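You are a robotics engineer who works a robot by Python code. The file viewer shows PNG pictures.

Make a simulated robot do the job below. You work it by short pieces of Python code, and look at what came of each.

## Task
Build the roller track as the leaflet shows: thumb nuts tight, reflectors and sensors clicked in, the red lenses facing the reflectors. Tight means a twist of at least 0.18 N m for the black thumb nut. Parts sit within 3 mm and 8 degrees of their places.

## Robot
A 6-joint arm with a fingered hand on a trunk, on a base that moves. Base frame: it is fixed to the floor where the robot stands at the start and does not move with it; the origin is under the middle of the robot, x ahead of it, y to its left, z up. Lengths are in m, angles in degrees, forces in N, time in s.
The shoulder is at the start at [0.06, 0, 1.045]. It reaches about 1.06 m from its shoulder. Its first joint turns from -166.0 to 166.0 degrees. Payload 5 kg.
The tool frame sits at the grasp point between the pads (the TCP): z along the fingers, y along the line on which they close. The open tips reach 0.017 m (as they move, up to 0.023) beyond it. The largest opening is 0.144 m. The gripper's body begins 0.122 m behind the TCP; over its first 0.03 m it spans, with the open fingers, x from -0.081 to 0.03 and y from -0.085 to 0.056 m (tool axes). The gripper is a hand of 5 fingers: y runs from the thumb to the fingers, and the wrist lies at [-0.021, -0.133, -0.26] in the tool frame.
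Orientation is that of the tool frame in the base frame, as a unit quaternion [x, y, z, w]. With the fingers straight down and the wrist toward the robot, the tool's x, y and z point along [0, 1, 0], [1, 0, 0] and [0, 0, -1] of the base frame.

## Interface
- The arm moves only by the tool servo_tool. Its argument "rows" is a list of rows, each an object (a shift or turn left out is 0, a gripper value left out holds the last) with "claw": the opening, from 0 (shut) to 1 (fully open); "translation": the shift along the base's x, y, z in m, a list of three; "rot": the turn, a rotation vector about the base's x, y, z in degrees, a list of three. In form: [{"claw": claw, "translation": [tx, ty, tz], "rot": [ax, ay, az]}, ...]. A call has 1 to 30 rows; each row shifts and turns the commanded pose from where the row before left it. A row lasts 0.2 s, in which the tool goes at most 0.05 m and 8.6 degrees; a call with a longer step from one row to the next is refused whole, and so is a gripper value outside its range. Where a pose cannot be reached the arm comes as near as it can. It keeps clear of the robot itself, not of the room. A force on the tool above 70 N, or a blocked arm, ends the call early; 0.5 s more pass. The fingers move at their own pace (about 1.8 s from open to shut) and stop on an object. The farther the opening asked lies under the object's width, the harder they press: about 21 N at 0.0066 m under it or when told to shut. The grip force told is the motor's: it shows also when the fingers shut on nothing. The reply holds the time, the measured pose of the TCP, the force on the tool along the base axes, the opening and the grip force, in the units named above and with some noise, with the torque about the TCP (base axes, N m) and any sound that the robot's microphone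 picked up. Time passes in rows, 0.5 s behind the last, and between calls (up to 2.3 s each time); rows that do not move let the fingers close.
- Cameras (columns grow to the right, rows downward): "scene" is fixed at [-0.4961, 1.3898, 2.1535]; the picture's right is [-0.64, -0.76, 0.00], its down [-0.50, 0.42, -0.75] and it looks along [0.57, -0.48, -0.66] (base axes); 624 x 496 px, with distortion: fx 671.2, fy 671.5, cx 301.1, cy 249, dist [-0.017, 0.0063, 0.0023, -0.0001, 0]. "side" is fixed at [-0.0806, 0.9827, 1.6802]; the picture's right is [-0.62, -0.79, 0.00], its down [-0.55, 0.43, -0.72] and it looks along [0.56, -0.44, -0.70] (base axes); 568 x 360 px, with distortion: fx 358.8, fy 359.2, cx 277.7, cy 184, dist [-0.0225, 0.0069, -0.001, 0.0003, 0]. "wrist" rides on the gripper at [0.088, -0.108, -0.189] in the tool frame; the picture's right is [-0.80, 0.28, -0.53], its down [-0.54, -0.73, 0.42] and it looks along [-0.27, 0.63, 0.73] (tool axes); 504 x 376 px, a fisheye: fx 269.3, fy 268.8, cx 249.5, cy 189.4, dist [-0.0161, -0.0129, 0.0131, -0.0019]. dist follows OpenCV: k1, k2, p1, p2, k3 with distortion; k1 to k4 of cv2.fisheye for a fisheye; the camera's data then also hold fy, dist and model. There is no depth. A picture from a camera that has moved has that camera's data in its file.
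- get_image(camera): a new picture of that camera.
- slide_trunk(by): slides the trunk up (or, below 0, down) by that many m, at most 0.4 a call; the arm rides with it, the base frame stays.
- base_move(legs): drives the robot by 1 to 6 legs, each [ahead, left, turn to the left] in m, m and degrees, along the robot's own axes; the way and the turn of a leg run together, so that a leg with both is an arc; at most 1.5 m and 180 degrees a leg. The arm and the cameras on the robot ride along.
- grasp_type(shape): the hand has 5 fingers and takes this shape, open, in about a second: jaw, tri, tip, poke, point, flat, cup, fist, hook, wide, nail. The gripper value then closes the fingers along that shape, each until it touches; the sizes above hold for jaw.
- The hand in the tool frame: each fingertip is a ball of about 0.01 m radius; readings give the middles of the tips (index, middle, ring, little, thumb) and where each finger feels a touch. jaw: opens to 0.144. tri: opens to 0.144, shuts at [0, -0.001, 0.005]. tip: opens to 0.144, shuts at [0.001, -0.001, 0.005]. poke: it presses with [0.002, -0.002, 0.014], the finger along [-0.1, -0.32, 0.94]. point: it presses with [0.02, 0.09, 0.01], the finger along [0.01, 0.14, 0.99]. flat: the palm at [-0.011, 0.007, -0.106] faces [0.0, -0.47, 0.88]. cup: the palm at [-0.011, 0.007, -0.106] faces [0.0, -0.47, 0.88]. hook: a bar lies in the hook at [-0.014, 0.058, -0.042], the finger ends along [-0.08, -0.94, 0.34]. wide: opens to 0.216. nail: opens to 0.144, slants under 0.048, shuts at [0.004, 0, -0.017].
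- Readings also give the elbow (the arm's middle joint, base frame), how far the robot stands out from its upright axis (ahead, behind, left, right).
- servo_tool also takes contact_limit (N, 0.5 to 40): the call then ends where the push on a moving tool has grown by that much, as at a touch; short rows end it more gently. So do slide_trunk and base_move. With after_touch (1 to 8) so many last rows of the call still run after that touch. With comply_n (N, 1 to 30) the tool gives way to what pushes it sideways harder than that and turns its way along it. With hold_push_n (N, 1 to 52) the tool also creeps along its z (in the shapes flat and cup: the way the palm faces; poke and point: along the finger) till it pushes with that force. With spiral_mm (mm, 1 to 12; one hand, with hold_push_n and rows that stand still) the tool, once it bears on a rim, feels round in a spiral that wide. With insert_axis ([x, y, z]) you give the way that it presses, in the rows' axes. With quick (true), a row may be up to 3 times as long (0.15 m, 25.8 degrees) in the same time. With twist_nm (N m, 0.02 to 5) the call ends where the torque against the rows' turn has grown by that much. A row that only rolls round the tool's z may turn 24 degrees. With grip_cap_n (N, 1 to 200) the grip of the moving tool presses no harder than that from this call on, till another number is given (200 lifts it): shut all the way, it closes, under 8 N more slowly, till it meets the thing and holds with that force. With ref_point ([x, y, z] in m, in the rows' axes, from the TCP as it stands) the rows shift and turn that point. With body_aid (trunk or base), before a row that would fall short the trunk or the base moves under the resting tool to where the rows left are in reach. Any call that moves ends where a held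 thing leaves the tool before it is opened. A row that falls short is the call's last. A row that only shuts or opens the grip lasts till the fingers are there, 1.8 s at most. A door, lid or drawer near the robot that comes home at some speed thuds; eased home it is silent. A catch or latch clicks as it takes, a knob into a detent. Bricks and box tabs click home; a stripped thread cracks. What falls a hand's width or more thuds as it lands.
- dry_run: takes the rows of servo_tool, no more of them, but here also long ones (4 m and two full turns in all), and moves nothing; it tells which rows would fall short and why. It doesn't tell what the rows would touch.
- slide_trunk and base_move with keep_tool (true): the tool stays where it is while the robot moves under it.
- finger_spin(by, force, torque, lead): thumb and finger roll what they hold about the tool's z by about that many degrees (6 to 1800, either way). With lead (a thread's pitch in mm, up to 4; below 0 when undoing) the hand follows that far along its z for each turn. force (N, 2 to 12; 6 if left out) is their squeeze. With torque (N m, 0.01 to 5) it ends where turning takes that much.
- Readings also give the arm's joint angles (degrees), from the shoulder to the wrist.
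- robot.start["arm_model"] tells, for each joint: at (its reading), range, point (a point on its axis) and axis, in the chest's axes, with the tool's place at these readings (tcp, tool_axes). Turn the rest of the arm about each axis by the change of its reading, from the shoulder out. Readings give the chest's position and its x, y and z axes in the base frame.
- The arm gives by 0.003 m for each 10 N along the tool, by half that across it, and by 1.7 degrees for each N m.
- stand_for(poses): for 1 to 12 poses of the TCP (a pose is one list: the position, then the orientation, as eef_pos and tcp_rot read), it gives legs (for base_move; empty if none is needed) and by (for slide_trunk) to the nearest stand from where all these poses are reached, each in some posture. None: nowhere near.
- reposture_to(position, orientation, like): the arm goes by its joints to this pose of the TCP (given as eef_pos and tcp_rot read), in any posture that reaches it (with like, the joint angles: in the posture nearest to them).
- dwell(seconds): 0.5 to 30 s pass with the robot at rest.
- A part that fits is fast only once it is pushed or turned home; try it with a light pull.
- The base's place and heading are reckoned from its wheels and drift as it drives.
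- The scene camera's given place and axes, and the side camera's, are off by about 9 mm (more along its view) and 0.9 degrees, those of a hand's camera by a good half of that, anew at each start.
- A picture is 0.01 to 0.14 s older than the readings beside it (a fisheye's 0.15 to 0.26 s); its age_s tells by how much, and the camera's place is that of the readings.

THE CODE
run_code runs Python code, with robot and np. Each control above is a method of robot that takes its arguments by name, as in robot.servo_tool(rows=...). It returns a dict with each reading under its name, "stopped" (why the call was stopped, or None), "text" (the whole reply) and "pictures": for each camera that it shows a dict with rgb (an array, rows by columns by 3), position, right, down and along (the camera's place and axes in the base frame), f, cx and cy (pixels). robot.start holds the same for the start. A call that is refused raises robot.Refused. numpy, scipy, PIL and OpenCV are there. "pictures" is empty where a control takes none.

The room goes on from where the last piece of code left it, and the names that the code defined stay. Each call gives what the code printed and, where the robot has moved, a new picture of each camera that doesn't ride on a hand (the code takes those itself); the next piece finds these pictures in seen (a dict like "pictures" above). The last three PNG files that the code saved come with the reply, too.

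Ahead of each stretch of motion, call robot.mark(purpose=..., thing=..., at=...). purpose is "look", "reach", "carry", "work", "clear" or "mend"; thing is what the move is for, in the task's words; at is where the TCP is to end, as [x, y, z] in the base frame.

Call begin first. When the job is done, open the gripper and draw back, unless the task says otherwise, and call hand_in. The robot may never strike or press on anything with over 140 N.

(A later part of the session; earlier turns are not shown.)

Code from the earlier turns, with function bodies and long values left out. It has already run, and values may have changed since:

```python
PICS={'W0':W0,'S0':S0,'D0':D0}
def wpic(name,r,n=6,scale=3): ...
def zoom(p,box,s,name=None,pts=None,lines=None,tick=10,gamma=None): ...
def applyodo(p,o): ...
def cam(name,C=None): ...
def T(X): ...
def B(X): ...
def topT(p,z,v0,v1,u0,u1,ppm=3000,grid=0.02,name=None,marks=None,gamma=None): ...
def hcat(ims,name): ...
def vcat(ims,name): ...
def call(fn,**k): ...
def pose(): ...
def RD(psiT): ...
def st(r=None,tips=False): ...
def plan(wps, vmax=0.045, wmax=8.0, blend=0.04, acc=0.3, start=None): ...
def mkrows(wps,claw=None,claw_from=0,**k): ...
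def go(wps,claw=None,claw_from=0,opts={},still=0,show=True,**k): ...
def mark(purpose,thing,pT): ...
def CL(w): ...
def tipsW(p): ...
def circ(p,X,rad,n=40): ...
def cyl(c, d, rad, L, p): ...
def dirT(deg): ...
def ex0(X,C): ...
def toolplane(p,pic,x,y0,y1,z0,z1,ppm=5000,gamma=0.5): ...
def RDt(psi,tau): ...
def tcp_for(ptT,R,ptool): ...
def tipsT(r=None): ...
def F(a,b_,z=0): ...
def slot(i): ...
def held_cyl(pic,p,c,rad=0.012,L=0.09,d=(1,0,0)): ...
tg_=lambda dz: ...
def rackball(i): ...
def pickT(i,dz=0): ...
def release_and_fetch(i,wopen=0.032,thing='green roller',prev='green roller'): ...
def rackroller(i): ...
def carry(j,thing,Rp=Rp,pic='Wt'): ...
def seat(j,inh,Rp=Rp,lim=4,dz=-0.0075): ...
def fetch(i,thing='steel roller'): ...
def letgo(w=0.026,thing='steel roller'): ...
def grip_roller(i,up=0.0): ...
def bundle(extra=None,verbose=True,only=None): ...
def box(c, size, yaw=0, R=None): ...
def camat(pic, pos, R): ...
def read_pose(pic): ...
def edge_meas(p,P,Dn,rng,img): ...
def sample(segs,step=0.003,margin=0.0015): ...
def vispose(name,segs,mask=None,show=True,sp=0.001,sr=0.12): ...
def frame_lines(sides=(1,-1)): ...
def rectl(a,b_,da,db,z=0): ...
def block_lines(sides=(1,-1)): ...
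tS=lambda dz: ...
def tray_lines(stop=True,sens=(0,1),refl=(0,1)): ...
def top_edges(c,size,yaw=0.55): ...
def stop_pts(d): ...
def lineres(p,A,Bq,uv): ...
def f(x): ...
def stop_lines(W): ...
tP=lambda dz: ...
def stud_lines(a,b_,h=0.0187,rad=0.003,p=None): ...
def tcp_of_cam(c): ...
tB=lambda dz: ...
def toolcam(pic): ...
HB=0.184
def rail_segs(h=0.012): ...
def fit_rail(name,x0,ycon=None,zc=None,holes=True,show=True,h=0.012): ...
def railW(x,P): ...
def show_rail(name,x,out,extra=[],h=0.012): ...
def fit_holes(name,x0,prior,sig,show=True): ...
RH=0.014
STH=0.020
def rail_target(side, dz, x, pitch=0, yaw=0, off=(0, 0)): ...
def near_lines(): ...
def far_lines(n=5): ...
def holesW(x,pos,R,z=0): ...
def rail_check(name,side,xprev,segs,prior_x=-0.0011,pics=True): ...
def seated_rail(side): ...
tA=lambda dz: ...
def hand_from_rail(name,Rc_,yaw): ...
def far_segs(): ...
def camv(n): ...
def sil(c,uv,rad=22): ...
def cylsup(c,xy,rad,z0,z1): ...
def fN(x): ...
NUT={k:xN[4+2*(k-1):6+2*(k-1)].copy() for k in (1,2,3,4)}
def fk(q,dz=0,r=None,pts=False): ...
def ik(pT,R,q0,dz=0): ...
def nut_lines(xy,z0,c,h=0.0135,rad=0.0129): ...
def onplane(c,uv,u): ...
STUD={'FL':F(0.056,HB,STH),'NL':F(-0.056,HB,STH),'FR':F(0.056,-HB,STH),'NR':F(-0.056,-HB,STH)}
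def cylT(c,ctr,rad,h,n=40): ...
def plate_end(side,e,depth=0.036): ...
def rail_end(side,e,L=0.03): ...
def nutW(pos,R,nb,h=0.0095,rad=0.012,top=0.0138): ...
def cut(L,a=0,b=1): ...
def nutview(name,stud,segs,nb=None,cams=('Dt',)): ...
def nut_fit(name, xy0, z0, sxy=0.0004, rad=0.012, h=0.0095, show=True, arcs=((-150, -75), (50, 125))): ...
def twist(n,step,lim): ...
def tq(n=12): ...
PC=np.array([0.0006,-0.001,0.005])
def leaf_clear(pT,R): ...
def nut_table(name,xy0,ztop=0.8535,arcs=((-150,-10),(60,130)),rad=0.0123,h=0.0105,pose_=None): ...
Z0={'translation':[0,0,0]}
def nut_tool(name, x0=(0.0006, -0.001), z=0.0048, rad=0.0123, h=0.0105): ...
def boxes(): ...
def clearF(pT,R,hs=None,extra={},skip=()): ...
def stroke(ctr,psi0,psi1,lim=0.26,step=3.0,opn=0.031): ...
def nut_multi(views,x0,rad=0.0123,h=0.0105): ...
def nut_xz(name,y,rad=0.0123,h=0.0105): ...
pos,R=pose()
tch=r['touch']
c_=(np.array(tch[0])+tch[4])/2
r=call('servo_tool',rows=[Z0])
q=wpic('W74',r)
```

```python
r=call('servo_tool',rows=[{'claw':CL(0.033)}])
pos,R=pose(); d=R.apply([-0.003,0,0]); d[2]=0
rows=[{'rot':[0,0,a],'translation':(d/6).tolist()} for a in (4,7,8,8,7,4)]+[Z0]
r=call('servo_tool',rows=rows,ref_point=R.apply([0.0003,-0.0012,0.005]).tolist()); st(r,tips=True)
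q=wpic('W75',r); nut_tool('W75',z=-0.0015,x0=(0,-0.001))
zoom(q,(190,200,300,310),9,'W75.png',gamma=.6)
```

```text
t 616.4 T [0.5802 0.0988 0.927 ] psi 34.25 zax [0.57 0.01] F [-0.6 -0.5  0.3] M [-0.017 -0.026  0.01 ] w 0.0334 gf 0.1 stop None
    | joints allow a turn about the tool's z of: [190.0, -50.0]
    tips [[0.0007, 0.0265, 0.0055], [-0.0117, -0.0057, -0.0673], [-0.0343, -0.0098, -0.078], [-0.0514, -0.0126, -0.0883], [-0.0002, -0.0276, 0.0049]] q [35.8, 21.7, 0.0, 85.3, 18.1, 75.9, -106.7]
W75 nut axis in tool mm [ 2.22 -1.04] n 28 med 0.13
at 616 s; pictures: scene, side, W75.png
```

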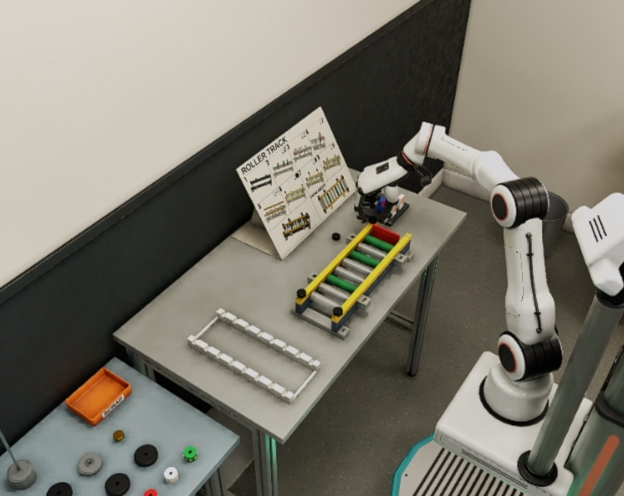

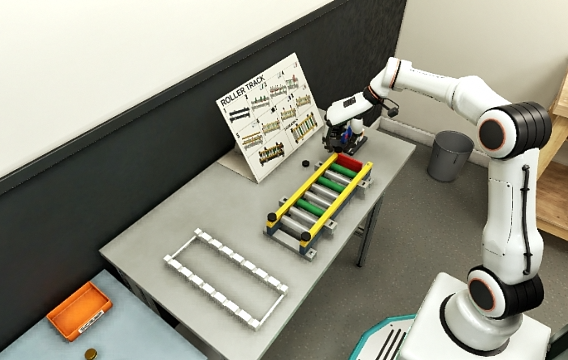

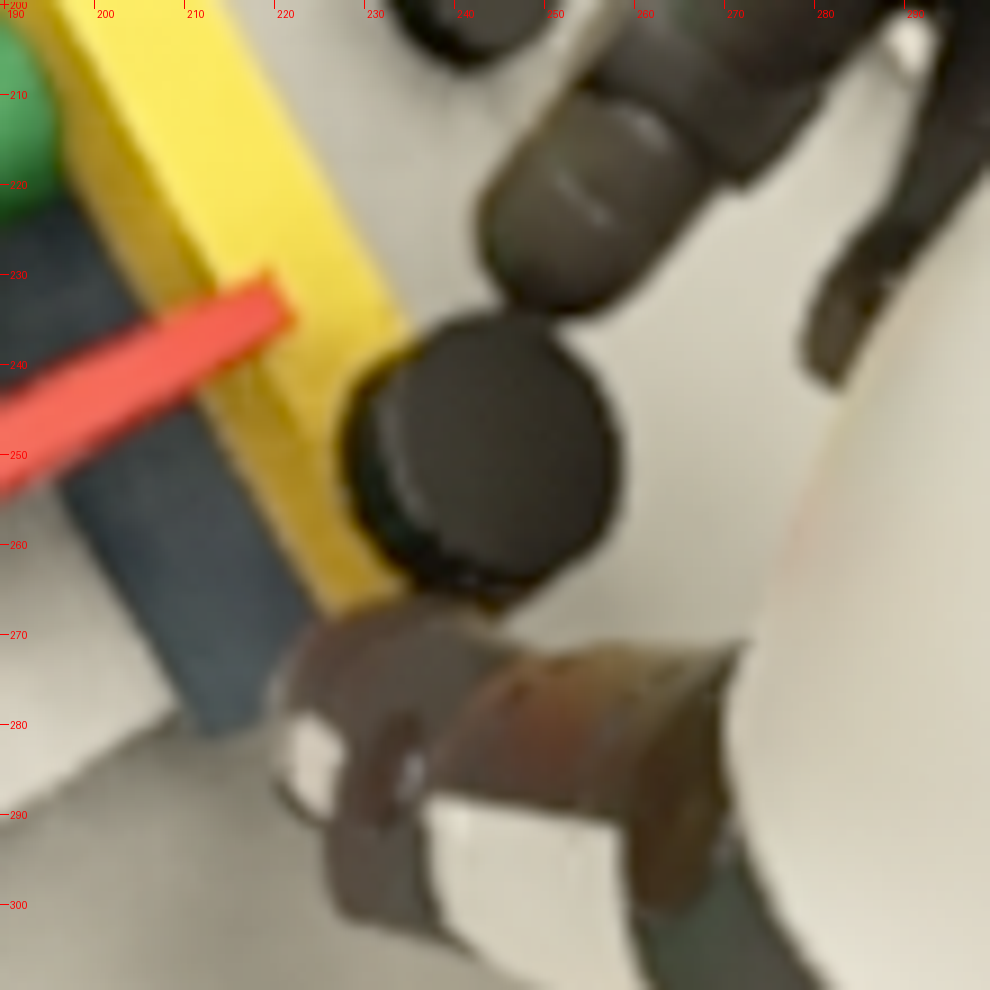

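```python
pos,R=pose(); d=R.apply([0.001,0,0]); d[2]=0
r=call('servo_tool',rows=[{'translation':d.tolist(),'claw':CL(0.027)},Z0,{'claw':0.0},Z0,Z0],grip_cap_n=21); st(r,tips=True)
q=wpic('W76',r); nx=nut_tool('W76',z=-0.0015,x0=(0,-0.001))
def step_twist(nsteps,deg,ref,goal=0.26):
    for i in range(nsteps):
        pos,R=pose()
        r=call('servo_tool',rows=[{'rot':[0,0,-deg/3]}]*3,ref_point=R.apply(ref).tolist())
        tp_=r['fingertips']; pp,RR=pose()
        print('psi %.1f'%(np.degrees(np.arctan2(*T(RR.apply([0,1,0]))[[1,0]]))),'M',r['torque'],'F',r['contact_force'],'idx',tp_[0],'thb',tp_[4],'touch',r['touch'][0],r['touch'][4],[l for l in r['text'].split('\n') if 'sound' in l or 'heard' in l])
        if r['torque'][2]>=goal: break
    return r
r=step_twist(5,6,[nx[0],nx[1],0.005])
```

```text
t 618.3 T [0.5792 0.1001 0.9262] psi 34.04 zax [0.61 0.27] F [1.5 0.1 0. ] M [0. 0. 0.] w 0.0238 gf 21.6 stop None
    | mean force: [0.7, 0.04, 0.17]
    | touch: [[0.0017, 0.0132, 0.0042], -, -, -, [0.0016, -0.0135, 0.0028]]
    | joints allow a turn about the tool's z of: [190.0, -50.0]
    tips [[0.0009, 0.0193, 0.0047], [-0.011, -0.0051, -0.08], [-0.0344, -0.0087, -0.0907], [-0.0521, -0.0081, -0.0989], [-0.0002, -0.0203, 0.0032]] q [35.8, 21.6, 0.0, 85.5, 18.2, 75.9, -106.5]
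W76 nut axis in tool mm [0.61 0.43] n 28 med 0.18
psi 28.3 M [-0.04, -0.01, 0.1] F [-0.3, -1.2, -0.7] idx [0.002, 0.0197, 0.0053] thb [-0.0009, -0.0211, 0.0024] touch [0.0004, 0.0122, 0.0054] [-0.0006, -0.0132, 0.0029] []
psi 22.5 M [0.0, -0.06, 0.16] F [0.0, -0.7, -0.9] idx [0.002, 0.0197, 0.0053] thb [-0.0019, -0.0218, 0.0035] touch [0.0, 0.0117, 0.0053] [-0.001, -0.0138, 0.0031] []
psi 16.6 M [0.01, -0.06, 0.12] F [2.5, 0.0, -1.2] idx [0.002, 0.0197, 0.0053] thb [-0.002, -0.0212, 0.004] touch [0.0021, 0.013, 0.0051] [-0.0019, -0.0133, 0.0033] []
psi 10.6 M [0.02, -0.02, 0.14] F [3.5, -1.8, 0.5] idx [0.001, 0.0193, 0.0047] thb [-0.0014, -0.0208, 0.0027] touch [0.0002, 0.0117, 0.0045] [-0.0011, -0.0133, 0.0025] []
psi 4.5 M [-0.03, -0.06, 0.22] F [2.2, -1.6, 0.1] idx [0.001, 0.0193, 0.0047] thb [0.0, -0.0211, 0.003] touch [0.0, 0.013, 0.0056] [0.0, -0.0131, 0.003] []
at 623 s; pictures: scene, side, W76.png
```

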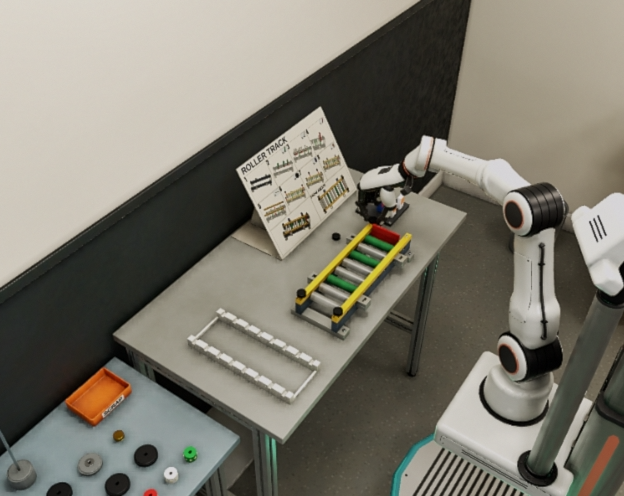

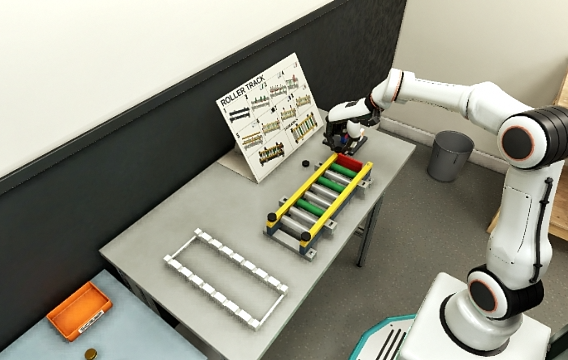

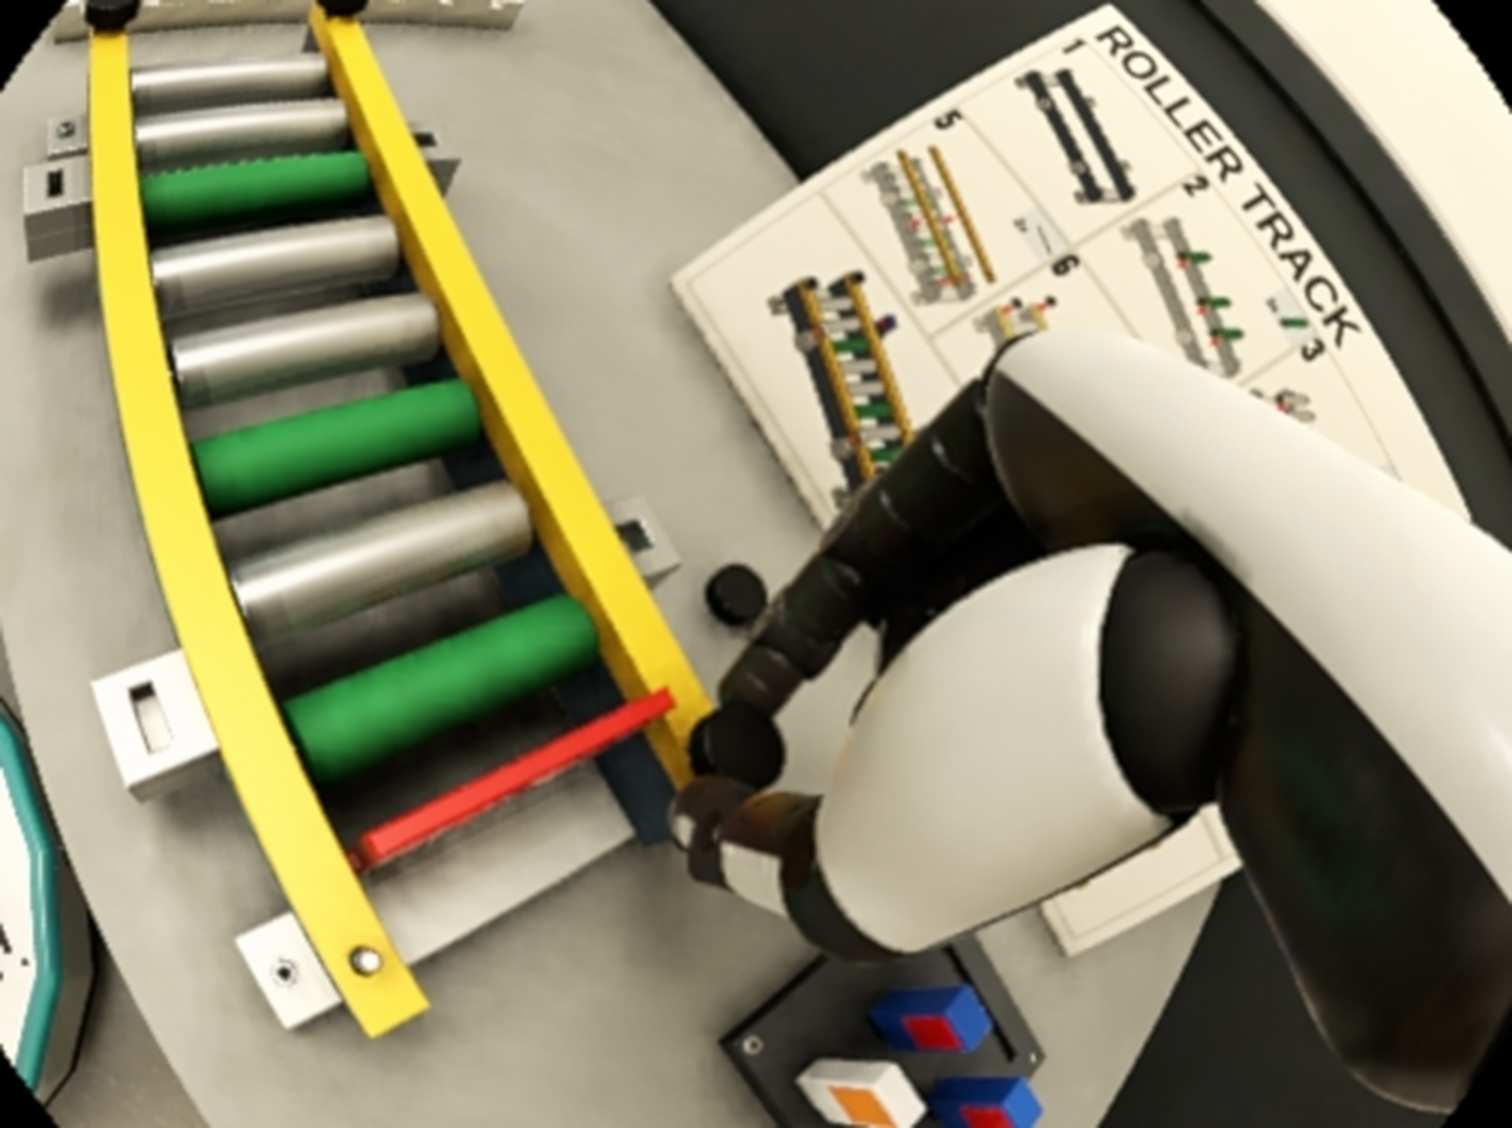

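```python
r=step_twist(1,7,[nx[0],nx[1],0.005])
r=call('servo_tool',rows=[Z0]); st(r,tips=True)
q=wpic('W77',r); nut_tool('W77',z=-0.0015,x0=(0,-0.001))
zoom(q,(190,200,300,310),9,'W77.png',gamma=.6)
```

```text
psi -2.5 M [0.05, -0.06, 0.31] F [0.7, -2.6, 0.2] idx [0.001, 0.0193, 0.0047] thb [-0.0014, -0.0207, 0.0032] touch [-0.0006, 0.0132, 0.0043] [-0.0003, -0.0125, 0.0032] []
t 624.3 T [0.5795 0.0982 0.9279] psi -2.50 zax [ 0.96 -0.15] F [ 1.5 -0.6  0.7] M [ 0.007 -0.012  0.29 ] w 0.0231 gf 20.7 stop None
    | mean force: [1.49, -1.35, 0.45]
    | touch: [[0.0, 0.0125, 0.0048], -, -, -, [-0.0001, -0.0137, 0.0031]]
    | joints allow a turn about the tool's z of: [150.0, -90.0]
    tips [[0.001, 0.0193, 0.0047], [-0.0129, -0.0027, -0.0828], [-0.0353, -0.0064, -0.0928], [-0.0516, -0.0085, -0.1007], [-0.0014, -0.0207, 0.0032]] q [31.0, 9.8, 0.0, 101.3, 17.2, 44.3, -58.4]
W77 nut axis in tool mm [1.04 0.02] n 28 med 0.16
at 624 s; pictures: scene, side, W77.png
```

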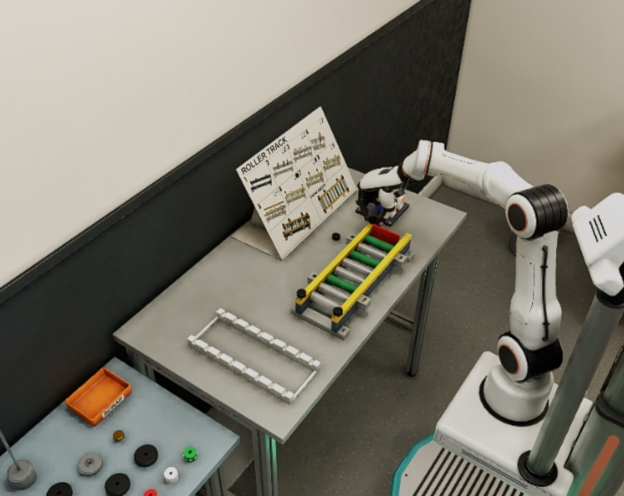

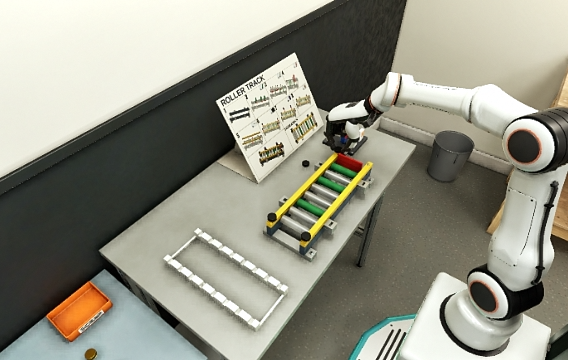

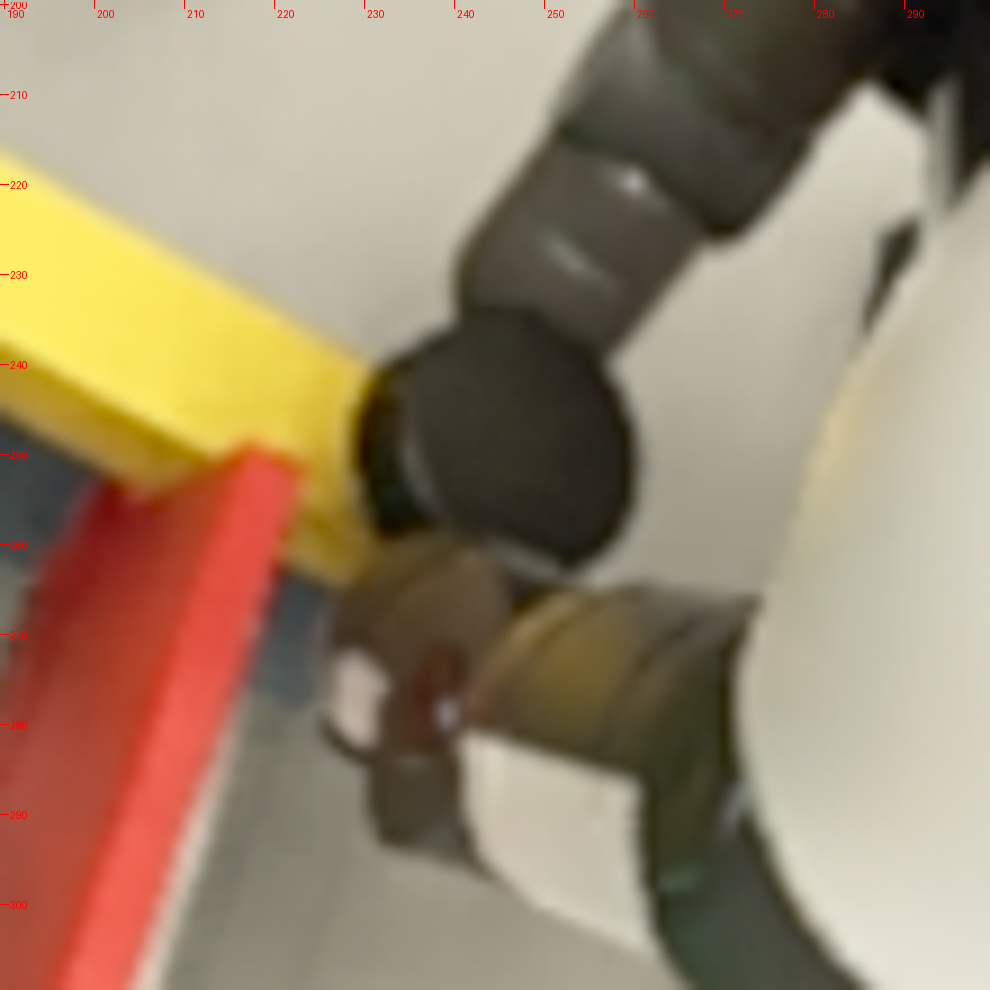

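```python
p0=T(pose()[0])
mark('clear','thumb nut 3',p0+[0,0,0.035])
r=call('servo_tool',rows=[{'claw':CL(0.038)}]); st(r)
Rn=RDt(-48,1.0); tgt=tcp_for([*NUT[1],0.853],Rn,PC)
mark('reach','thumb nut 4',tgt)
wps=[(p0+[0.002,-0.001,0.042],None),((tgt[0]-0.006,tgt[1]-0.003,0.962),RDt(-44,1)),((tgt[0],tgt[1],0.876),Rn)]
vm=[0.025,0.03,0.025]
pl,_,_=plan(wps,vmax=vm,blend=0.025)
print([(leaf_clear(T(pp),RR)[0],clearF(T(pp),RR)[0]) for pp,RR,s_ in pl])
r=go(wps,vmax=vm,blend=0.025)
q=wpic('W78',r)
x,nt,pos,R=nut_table('W78',NUT[1])
```

```text
t 625.8 T [0.5795 0.0988 0.9282] psi -2.91 zax [ 0.87 -0.22] F [ 0.2 -0.1 -0.4] M [-0.005 -0.019 -0.01 ] w 0.0378 gf 0.1 stop None
    | mean force: [0.21, -0.24, -0.34]
    | joints allow a turn about the tool's z of: [150.0, -90.0]
[(0.148, 0.0043), (0.1545, 0.0109), (0.1569, 0.0223), (0.1476, 0.0218), (0.1343, 0.0251), (0.1213, 0.0364), (0.1088, 0.0435), (0.0974, 0.0451), (0.0819, 0.0351), (0.0688, 0.0227), (0.0572, 0.0217), (0.0495, 0.0176), (0.0459, 0.0161)]
t 629.6 T [0.6735 0.1497 0.877 ] psi -48.03 zax [ 0.53 -0.23] F [-0.5  0.1 -0.2] M [ 0.017 -0.015 -0.01 ] w 0.038 gf 0.1 stop None
    | joints allow a turn about the tool's z of: [80.0, -20.0]
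W78 nut [0.673  0.1498] in tool mm [-0.5 -0.2 23.3] n 32 med 0.43
at 630 s; pictures: scene, side, W78.png
```

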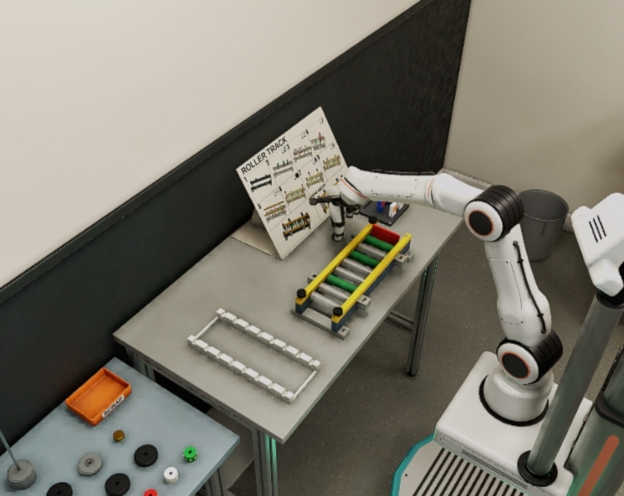

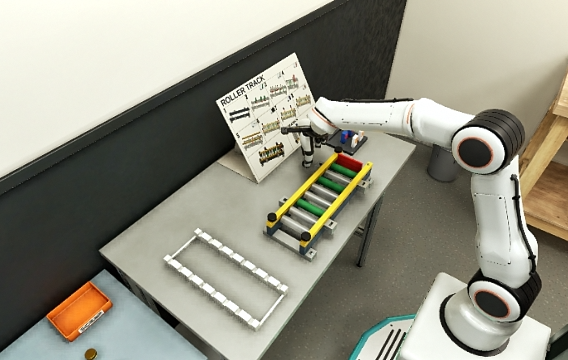

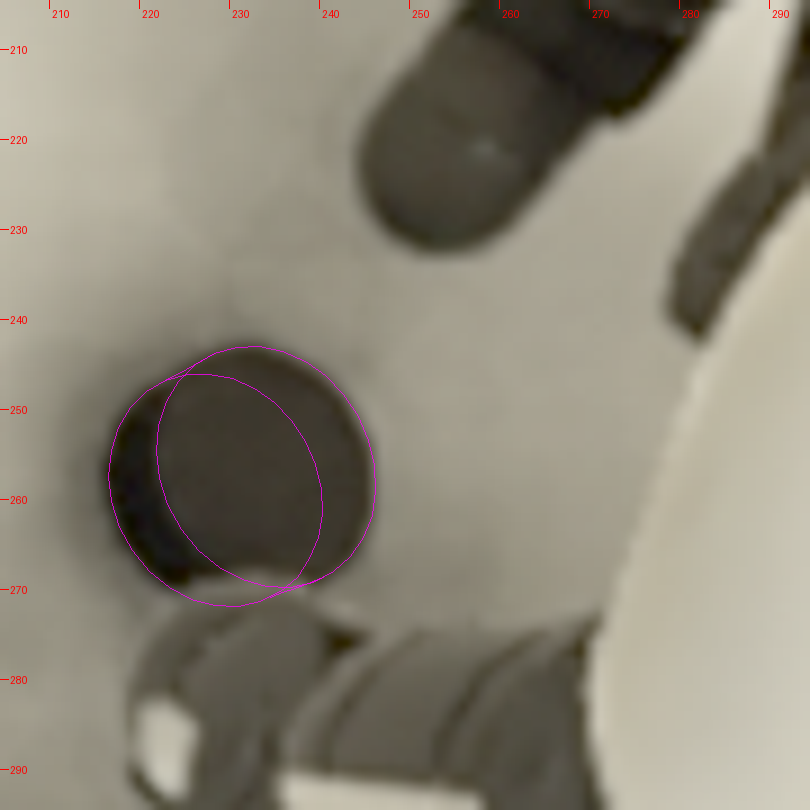

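```python
rows=[{'translation':[0,0,-0.005]}]*3+[{'translation':[0,0,-0.0012]}]*7
r=call('servo_tool',rows=rows,contact_limit=2); st(r)
q=wpic('W79',r)
x,nt,pos,R=nut_table('W79',x,ztop=0.8545)
```

```text
t 631.5 T [0.6732 0.1499 0.8575] psi -48.03 zax [ 0.53 -0.23] F [-0.4  0.6  2. ] M [ 0.058 -0.016 -0.03 ] w 0.038 gf 0.3 stop stopped in row 7: the force on the tool changed by as much as was asked; the commanded pose now lies on the row's line, as far along as the tool got
    | touch: [-, -, -, -, [0.0062, -0.0354, 0.017]]
    | joints allow a turn about the tool's z of: [90.0, -20.0]
    | stopped in row 7: the force on the tool changed by as much as was asked; the commanded pose now lies on the row's line, as far along as the tool got
W79 nut [0.6717 0.1511] in tool mm [ 0.1 -1.8  3.6] n 29 med 0.28
at 632 s; pictures: scene, side, W79.png
```

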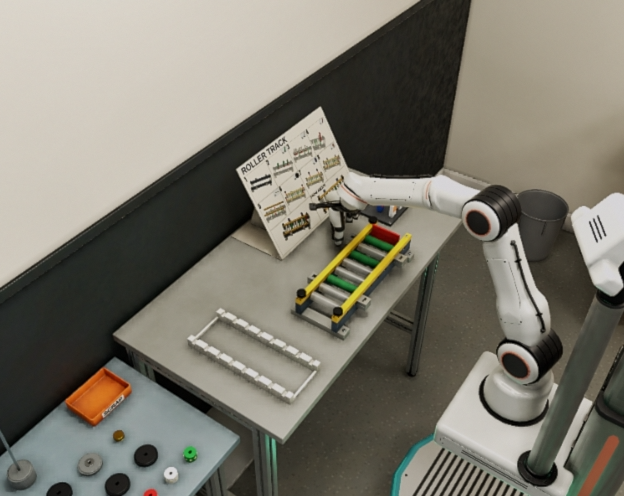

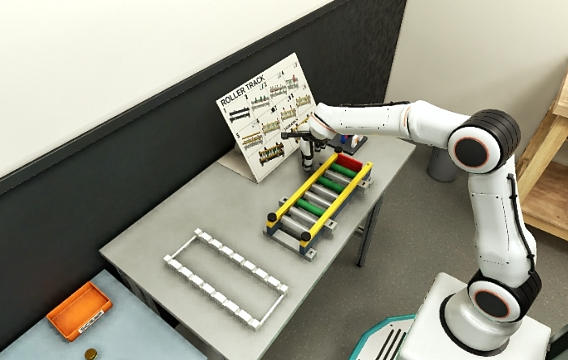

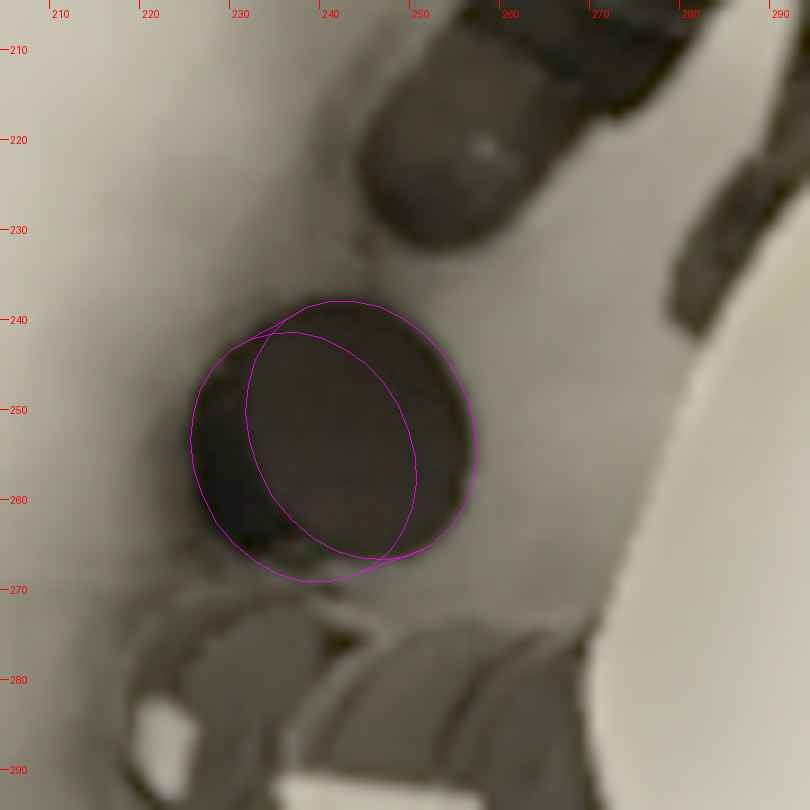

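```python
r=call('servo_tool',rows=[Z0,{'claw':0.0},Z0,Z0],grip_cap_n=7,hold_push_n=2); st(r,tips=True)
ok=r['grasp_force']>5 and r['grip_width']>0.016
if ok:
    p0=T(pose()[0]); s=STUD['NR']; Rp=RDt(-18,0.8); NB=np.array([0.0006,-0.0013,0.019])
    tp=tcp_for(s+[-0.0003,0.0003,0.006],Rp,NB)
    mark('carry','thumb nut 4',tp-[0,0,0.008])
    wps=[(p0+[0,0,0.018],None),(p0+[-0.008,-0.006,0.11],RDt(-43,1)),((tp[0]+0.012,tp[1]-0.002,0.972),Rp),(tp,Rp)]
    vm=[0.01,0.03,0.04,0.012]
    pl,_,_=plan(wps,vmax=vm,blend=0.03); print([clearF(T(pp),RR)[0] for pp,RR,s_ in pl],len(pl))
    r=go(wps,vmax=vm,blend=0.03,acc=0.35); st(r,tips=True); print('cmd',tp)
    q=wpic('W80',r)
```

```text
t 633.6 T [0.673  0.1501 0.8573] psi -48.03 zax [ 0.53 -0.23] F [1.3 0.1 2.4] M [-0.005 -0.019  0.01 ] w 0.0195 gf 7.3 stop None
    | mean force: [0.19, 0.11, 1.35]
    | touch: [[0.0018, 0.0123, 0.0069], -, -, -, [0.0022, -0.0173, 0.007]]
    | joints allow a turn about the tool's z of: [90.0, -20.0]
    tips [[0.001, 0.018, 0.006], [-0.0126, -0.0049, -0.0785], [-0.0344, -0.0099, -0.0887], [-0.0511, -0.0096, -0.0979], [-0.0003, -0.0229, 0.0039]] q [10.9, 22.9, 0.0, 93.6, -47.7, 43.5, 49.9]
[0.0153, 0.0153, 0.0154, 0.0206, 0.0251, 0.0421, 0.0416, 0.0275, 0.024, 0.0241, 0.0292, 0.0292, 0.0231, 0.0196, 0.0182] 15
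t 637.5 T [0.4706 0.0972 0.9435] psi -18.16 zax [ 0.89 -0.69] F [-0.   0.6  0.1] M [ 0.    0.   -0.01] w 0.0191 gf 6.7 stop None
    | touch: [[-0.0004, 0.0109, 0.0062], -, -, -, [0.0005, -0.0139, 0.0034]]
    | joints allow a turn about the tool's z of: [0.0, -100.0]
t 637.5 T [0.4706 0.0972 0.9435] psi -18.16 zax [ 0.89 -0.69] F [-0.   0.6  0.1] M [ 0.    0.   -0.01] w 0.0191 gf 6.7 stop None
    | touch: [[-0.0004, 0.0109, 0.0062], -, -, -, [0.0005, -0.0139, 0.0034]]
    | joints allow a turn about the tool's z of: [0.0, -100.0]
    tips [[0.001, 0.018, 0.006], [-0.0119, -0.0031, -0.0838], [-0.0354, -0.0072, -0.0935], [-0.0516, -0.0076, -0.0999], [-0.0003, -0.0229, 0.0039]] q [34.7, -8.4, 0.0, 119.0, 8.2, 39.2, -39.0]
cmd [0.469  0.0982 0.9443]
at 638 s; pictures: scene, side, W80.png
```

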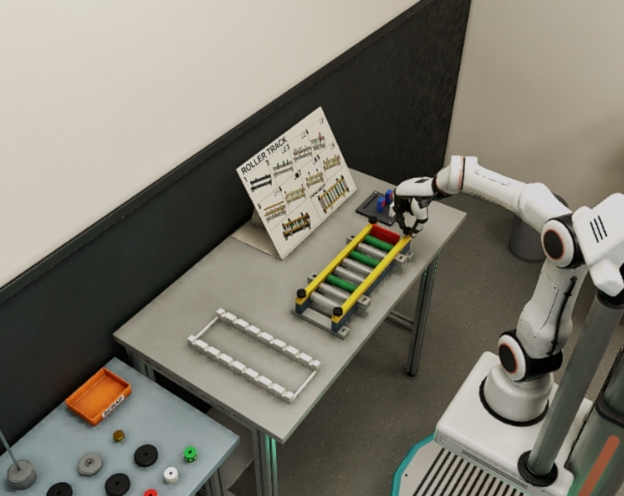

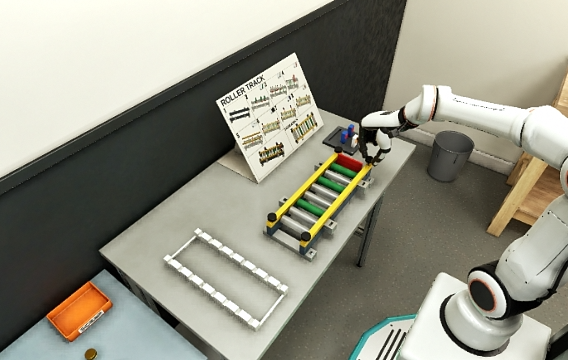

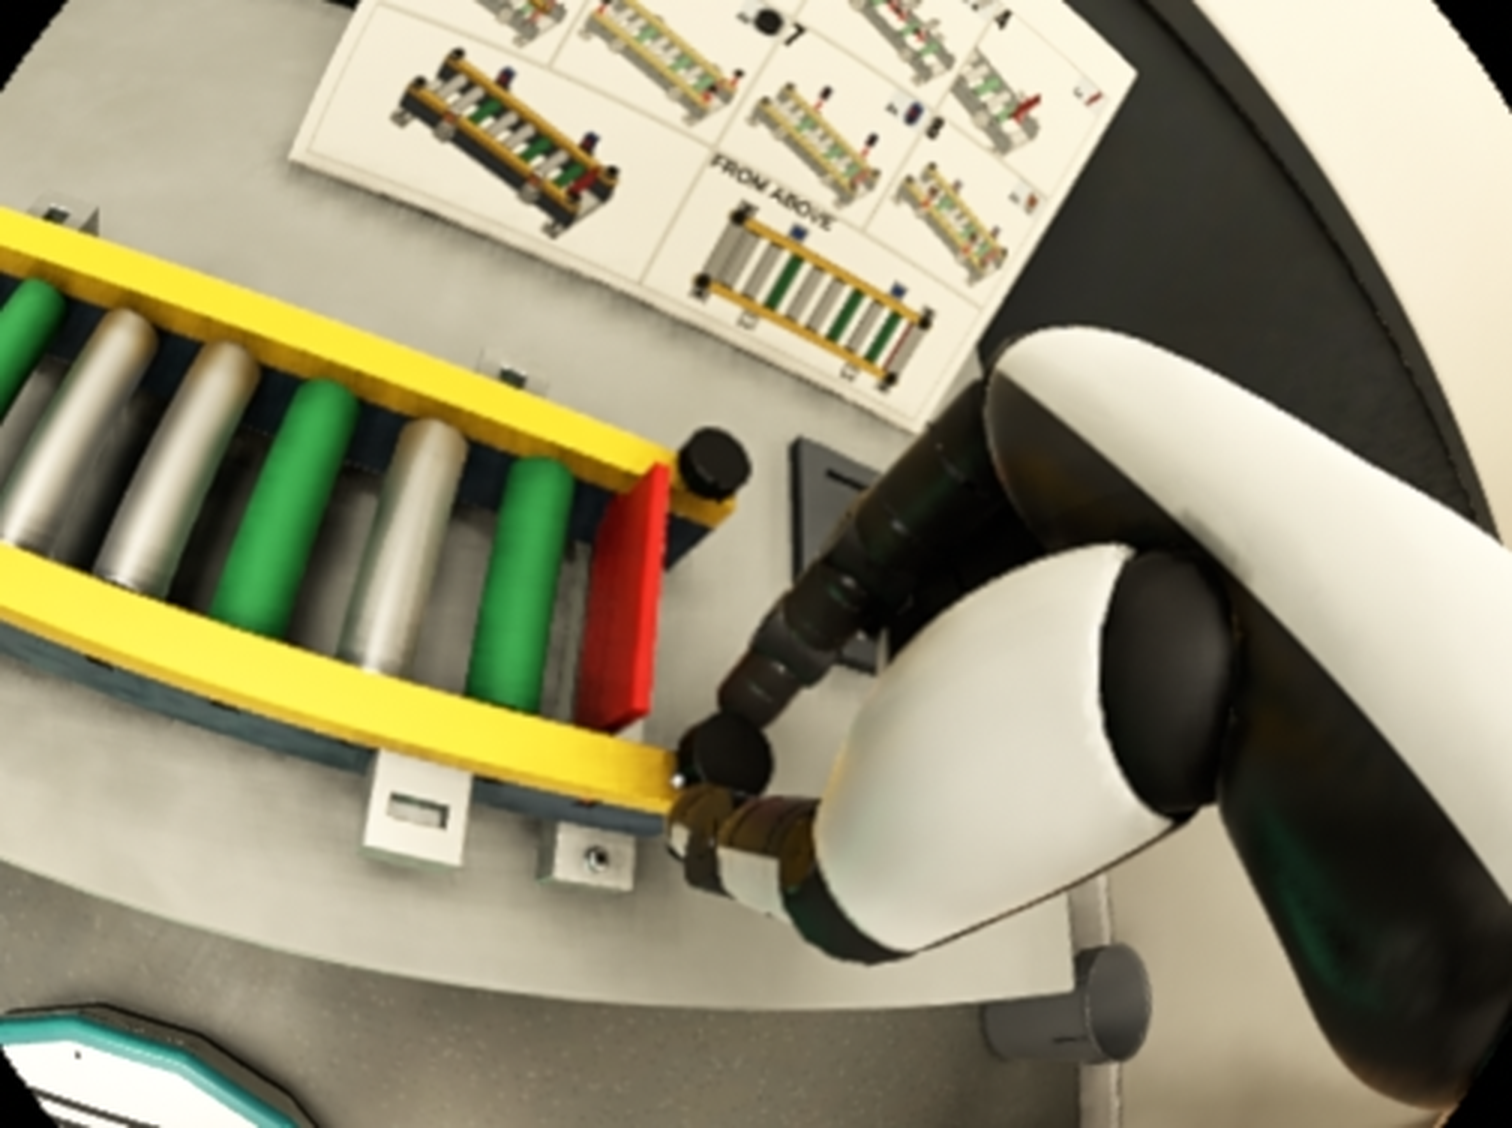

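```python
segsNR=[B([F(-0.066,-0.096),F(-0.092,-0.096),F(-0.092,-0.124),F(-0.066,-0.124)]),B([F(0.048,-0.2,-0.003),F(0.048,-0.2,-0.034)]),B([F(0.048,-0.2,0),F(0.048,-0.18,0)]),
        B([F(-0.064,-0.128,0),F(-0.064,-0.19,0)]),B([F(-0.064,-0.09,0),F(-0.064,-0.02,0)]),B([F(0.064,-0.13,RH),F(0.064,-0.16,RH)]),B([F(0.064,-0.08,RH),F(0.064,0.04,RH)]),
        B([F(-0.048,-0.165,RH),F(-0.048,-0.175,RH)]),B([F(-0.048,-0.15,RH),F(-0.048,-0.02,RH)]),B([F(0.092,0.076),F(0.078,0.076)])]
p,pos,R=vispose('W80',segsNR,sr=0.05); x_=nut_xz('W80',-0.0015)
nb=np.array([x_[0],-0.0015,x_[1]+0.0155])
print('nut bottom - stud top',np.round((T(pos+R.apply(nb))-STUD['NR'])*1000,1), 'by reading',np.round((T(read_pose(PICS['W80'])[0]+R.apply(nb))-STUD['NR'])*1000,1))
zoom(p,(100,120,290,310),7,'a.png',lines=segsNR+nutW(pos,R,nb,h=0.0105,rad=0.0123,top=0.0155)+stud_lines(-0.056,-HB,STH,p=p),gamma=.7)
zoom(p,(200,230,270,290),16,'b.png',lines=nutW(pos,R,nb,h=0.0105,rad=0.0123,top=0.0155)+stud_lines(-0.056,-HB,STH,p=p),gamma=.7)
for n,y,sd in (('W50',0.0002,'FL'),('W56',-0.0016,'NL'),('W64',-0.002,'FR')):
    x_=nut_xz(n,y); pos_,R_=PICS[n]['vis']; print(sd,np.round((T(pos_+R_.apply([x_[0],y,x_[1]+0.008]))-STUD[sd])*1000,1))
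```

```text
W80 n 181 med 0.17 shift mm [-0.46 -0.99  0.96] deg [-0.02 -0.    0.1 ] TCP [0.4697 0.0966 0.9446]
W80 x,z mm [1.1  2.83] top world 0.9408 n 32 med 0.21
nut bottom - stud top [ 0.3 -1.   6.9] by reading [0.8 0.  5.9]
W50 x,z mm [0.29 3.23] top world 0.9335 n 32 med 0.18
FL [ 0.7 -0.1  7. ]
W56 x,z mm [1.35 1.32] top world 0.9341 n 31 med 0.24
NL [ 0.7 -0.1  6.1]
W64 x,z mm [0.63 1.49] top world 0.9347 n 32 med 0.14
FR [-0.8 -0.   7.6]
at 638 s; pictures: a.png, b.png
```

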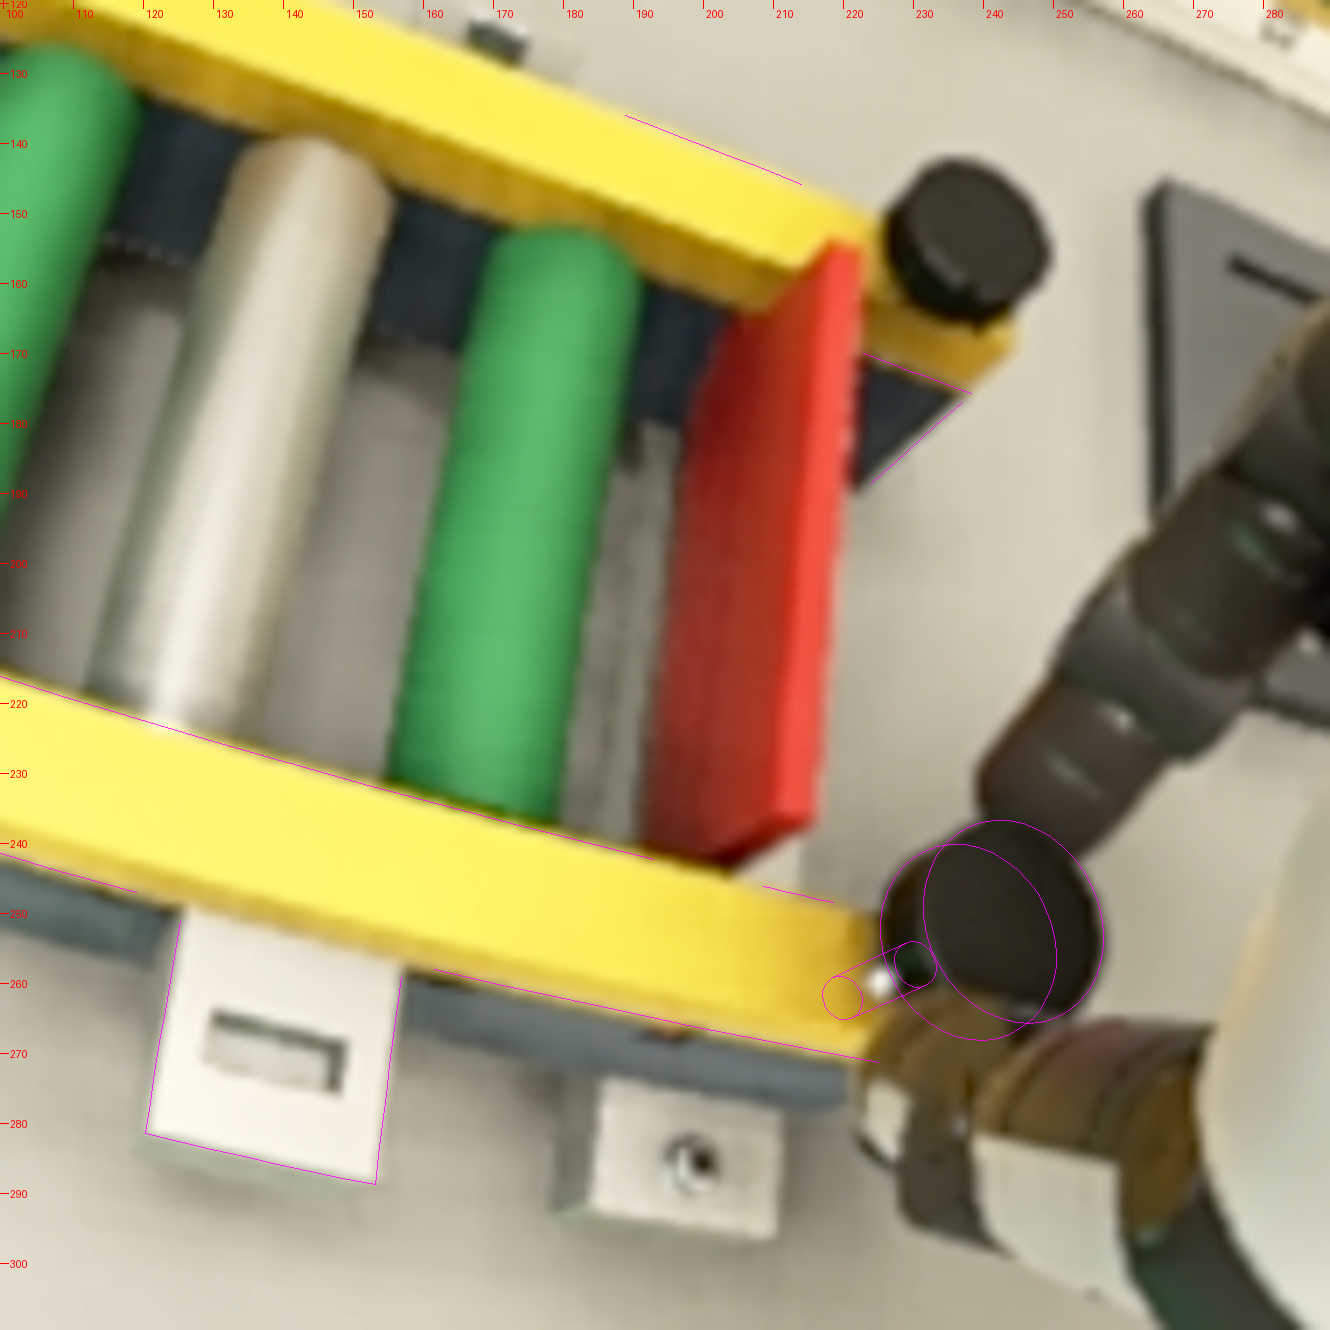

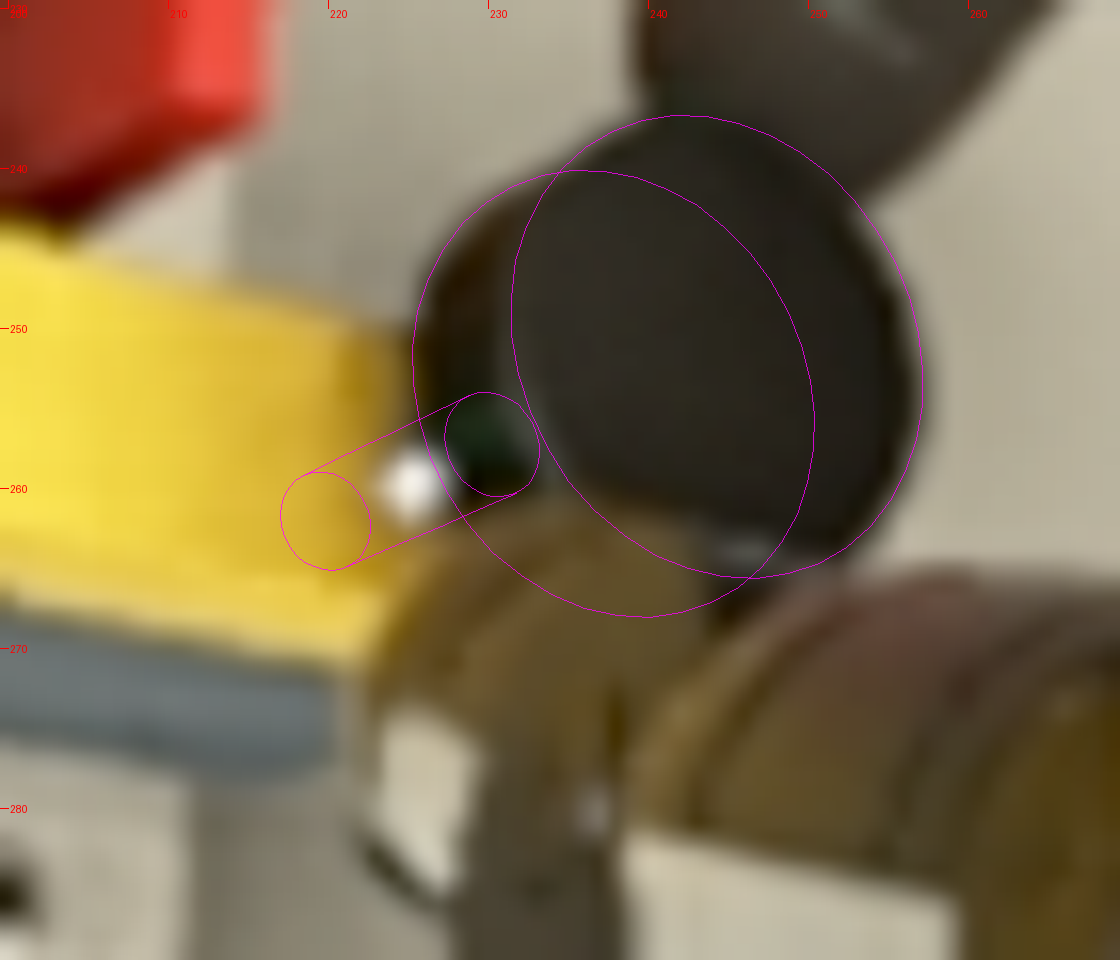

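```python
d=B([-0.0003,0.0004,-0.002])
rows=[{'translation':d.tolist()}]+[{'translation':[0,0,-0.0015]}]*2+[{'translation':[0,0,-0.001]}]*7
r=call('servo_tool',rows=rows,contact_limit=2); st(r)
mark('work','thumb nut 4',T(pose()[0])-[0,0,0.009])
r=call('servo_tool',rows=[Z0]*4,hold_push_n=3); st(r,tips=True)
pos,R=nutview('W81','NR',segsNR)
tch=r['touch']; y_=(tch[0][1]+tch[4][1])/2; x_=nut_xz('W81',y_); print(np.round((T(pos+R.apply([x_[0],y_,x_[1]+0.008]))-STUD['NR'])*1000,1))
```

```text
t 639.3 T [0.4679 0.0978 0.9368] psi -18.16 zax [ 1.   -0.63] F [ 0.7  0.1 -2.2] M [ 0.022  0.004 -0.02 ] w 0.0194 gf 7.9 stop stopped in row 6: the force on the tool changed by as much as was asked; the commanded pose now lies on the row's line, as far along as the tool got
    | touch: [[0.0012, 0.0108, 0.0059], -, -, -, [0.001, -0.014, 0.0039]]
    | joints allow a turn about the tool's z of: [0.0, -100.0]
    | stopped in row 6: the force on the tool changed by as much as was asked; the commanded pose now lies on the row's line, as far along as the tool got
t 640.2 T [0.4689 0.0975 0.9362] psi -17.59 zax [ 0.9  -0.68] F [ 0.9 -0.8  5. ] M [ 0.007 -0.012 -0.03 ] w 0.0198 gf 6.4 stop None
    | mean force: [1.15, 0.65, 2.21]
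    | touch: [[0.001, 0.0114, 0.0062], -, -, -, [0.001, -0.0138, 0.0036]]
    | joints allow a turn about the tool's z of: [0.0, -100.0]
    tips [[0.001, 0.018, 0.006], [-0.0119, -0.0031, -0.0838], [-0.0359, -0.0061, -0.0933], [-0.0533, -0.0087, -0.1001], [-0.0003, -0.0229, 0.0039]] q [34.9, -8.1, 0.0, 120.0, 9.7, 37.9, -40.4]
W81 n 174 med 0.18 shift mm [ 1.26 -0.27 -0.06] deg [-0.02  0.    0.  ] TCP [0.4698 0.0972 0.9361]
nut bottom - stud top [ 0.5 -0.9 -2.2]
W81 x,z mm [1.5  2.24] top world 0.9339 n 32 med 0.22
[0.7 0.  6.5]
at 640 s; pictures: scene, side, W81.png
```

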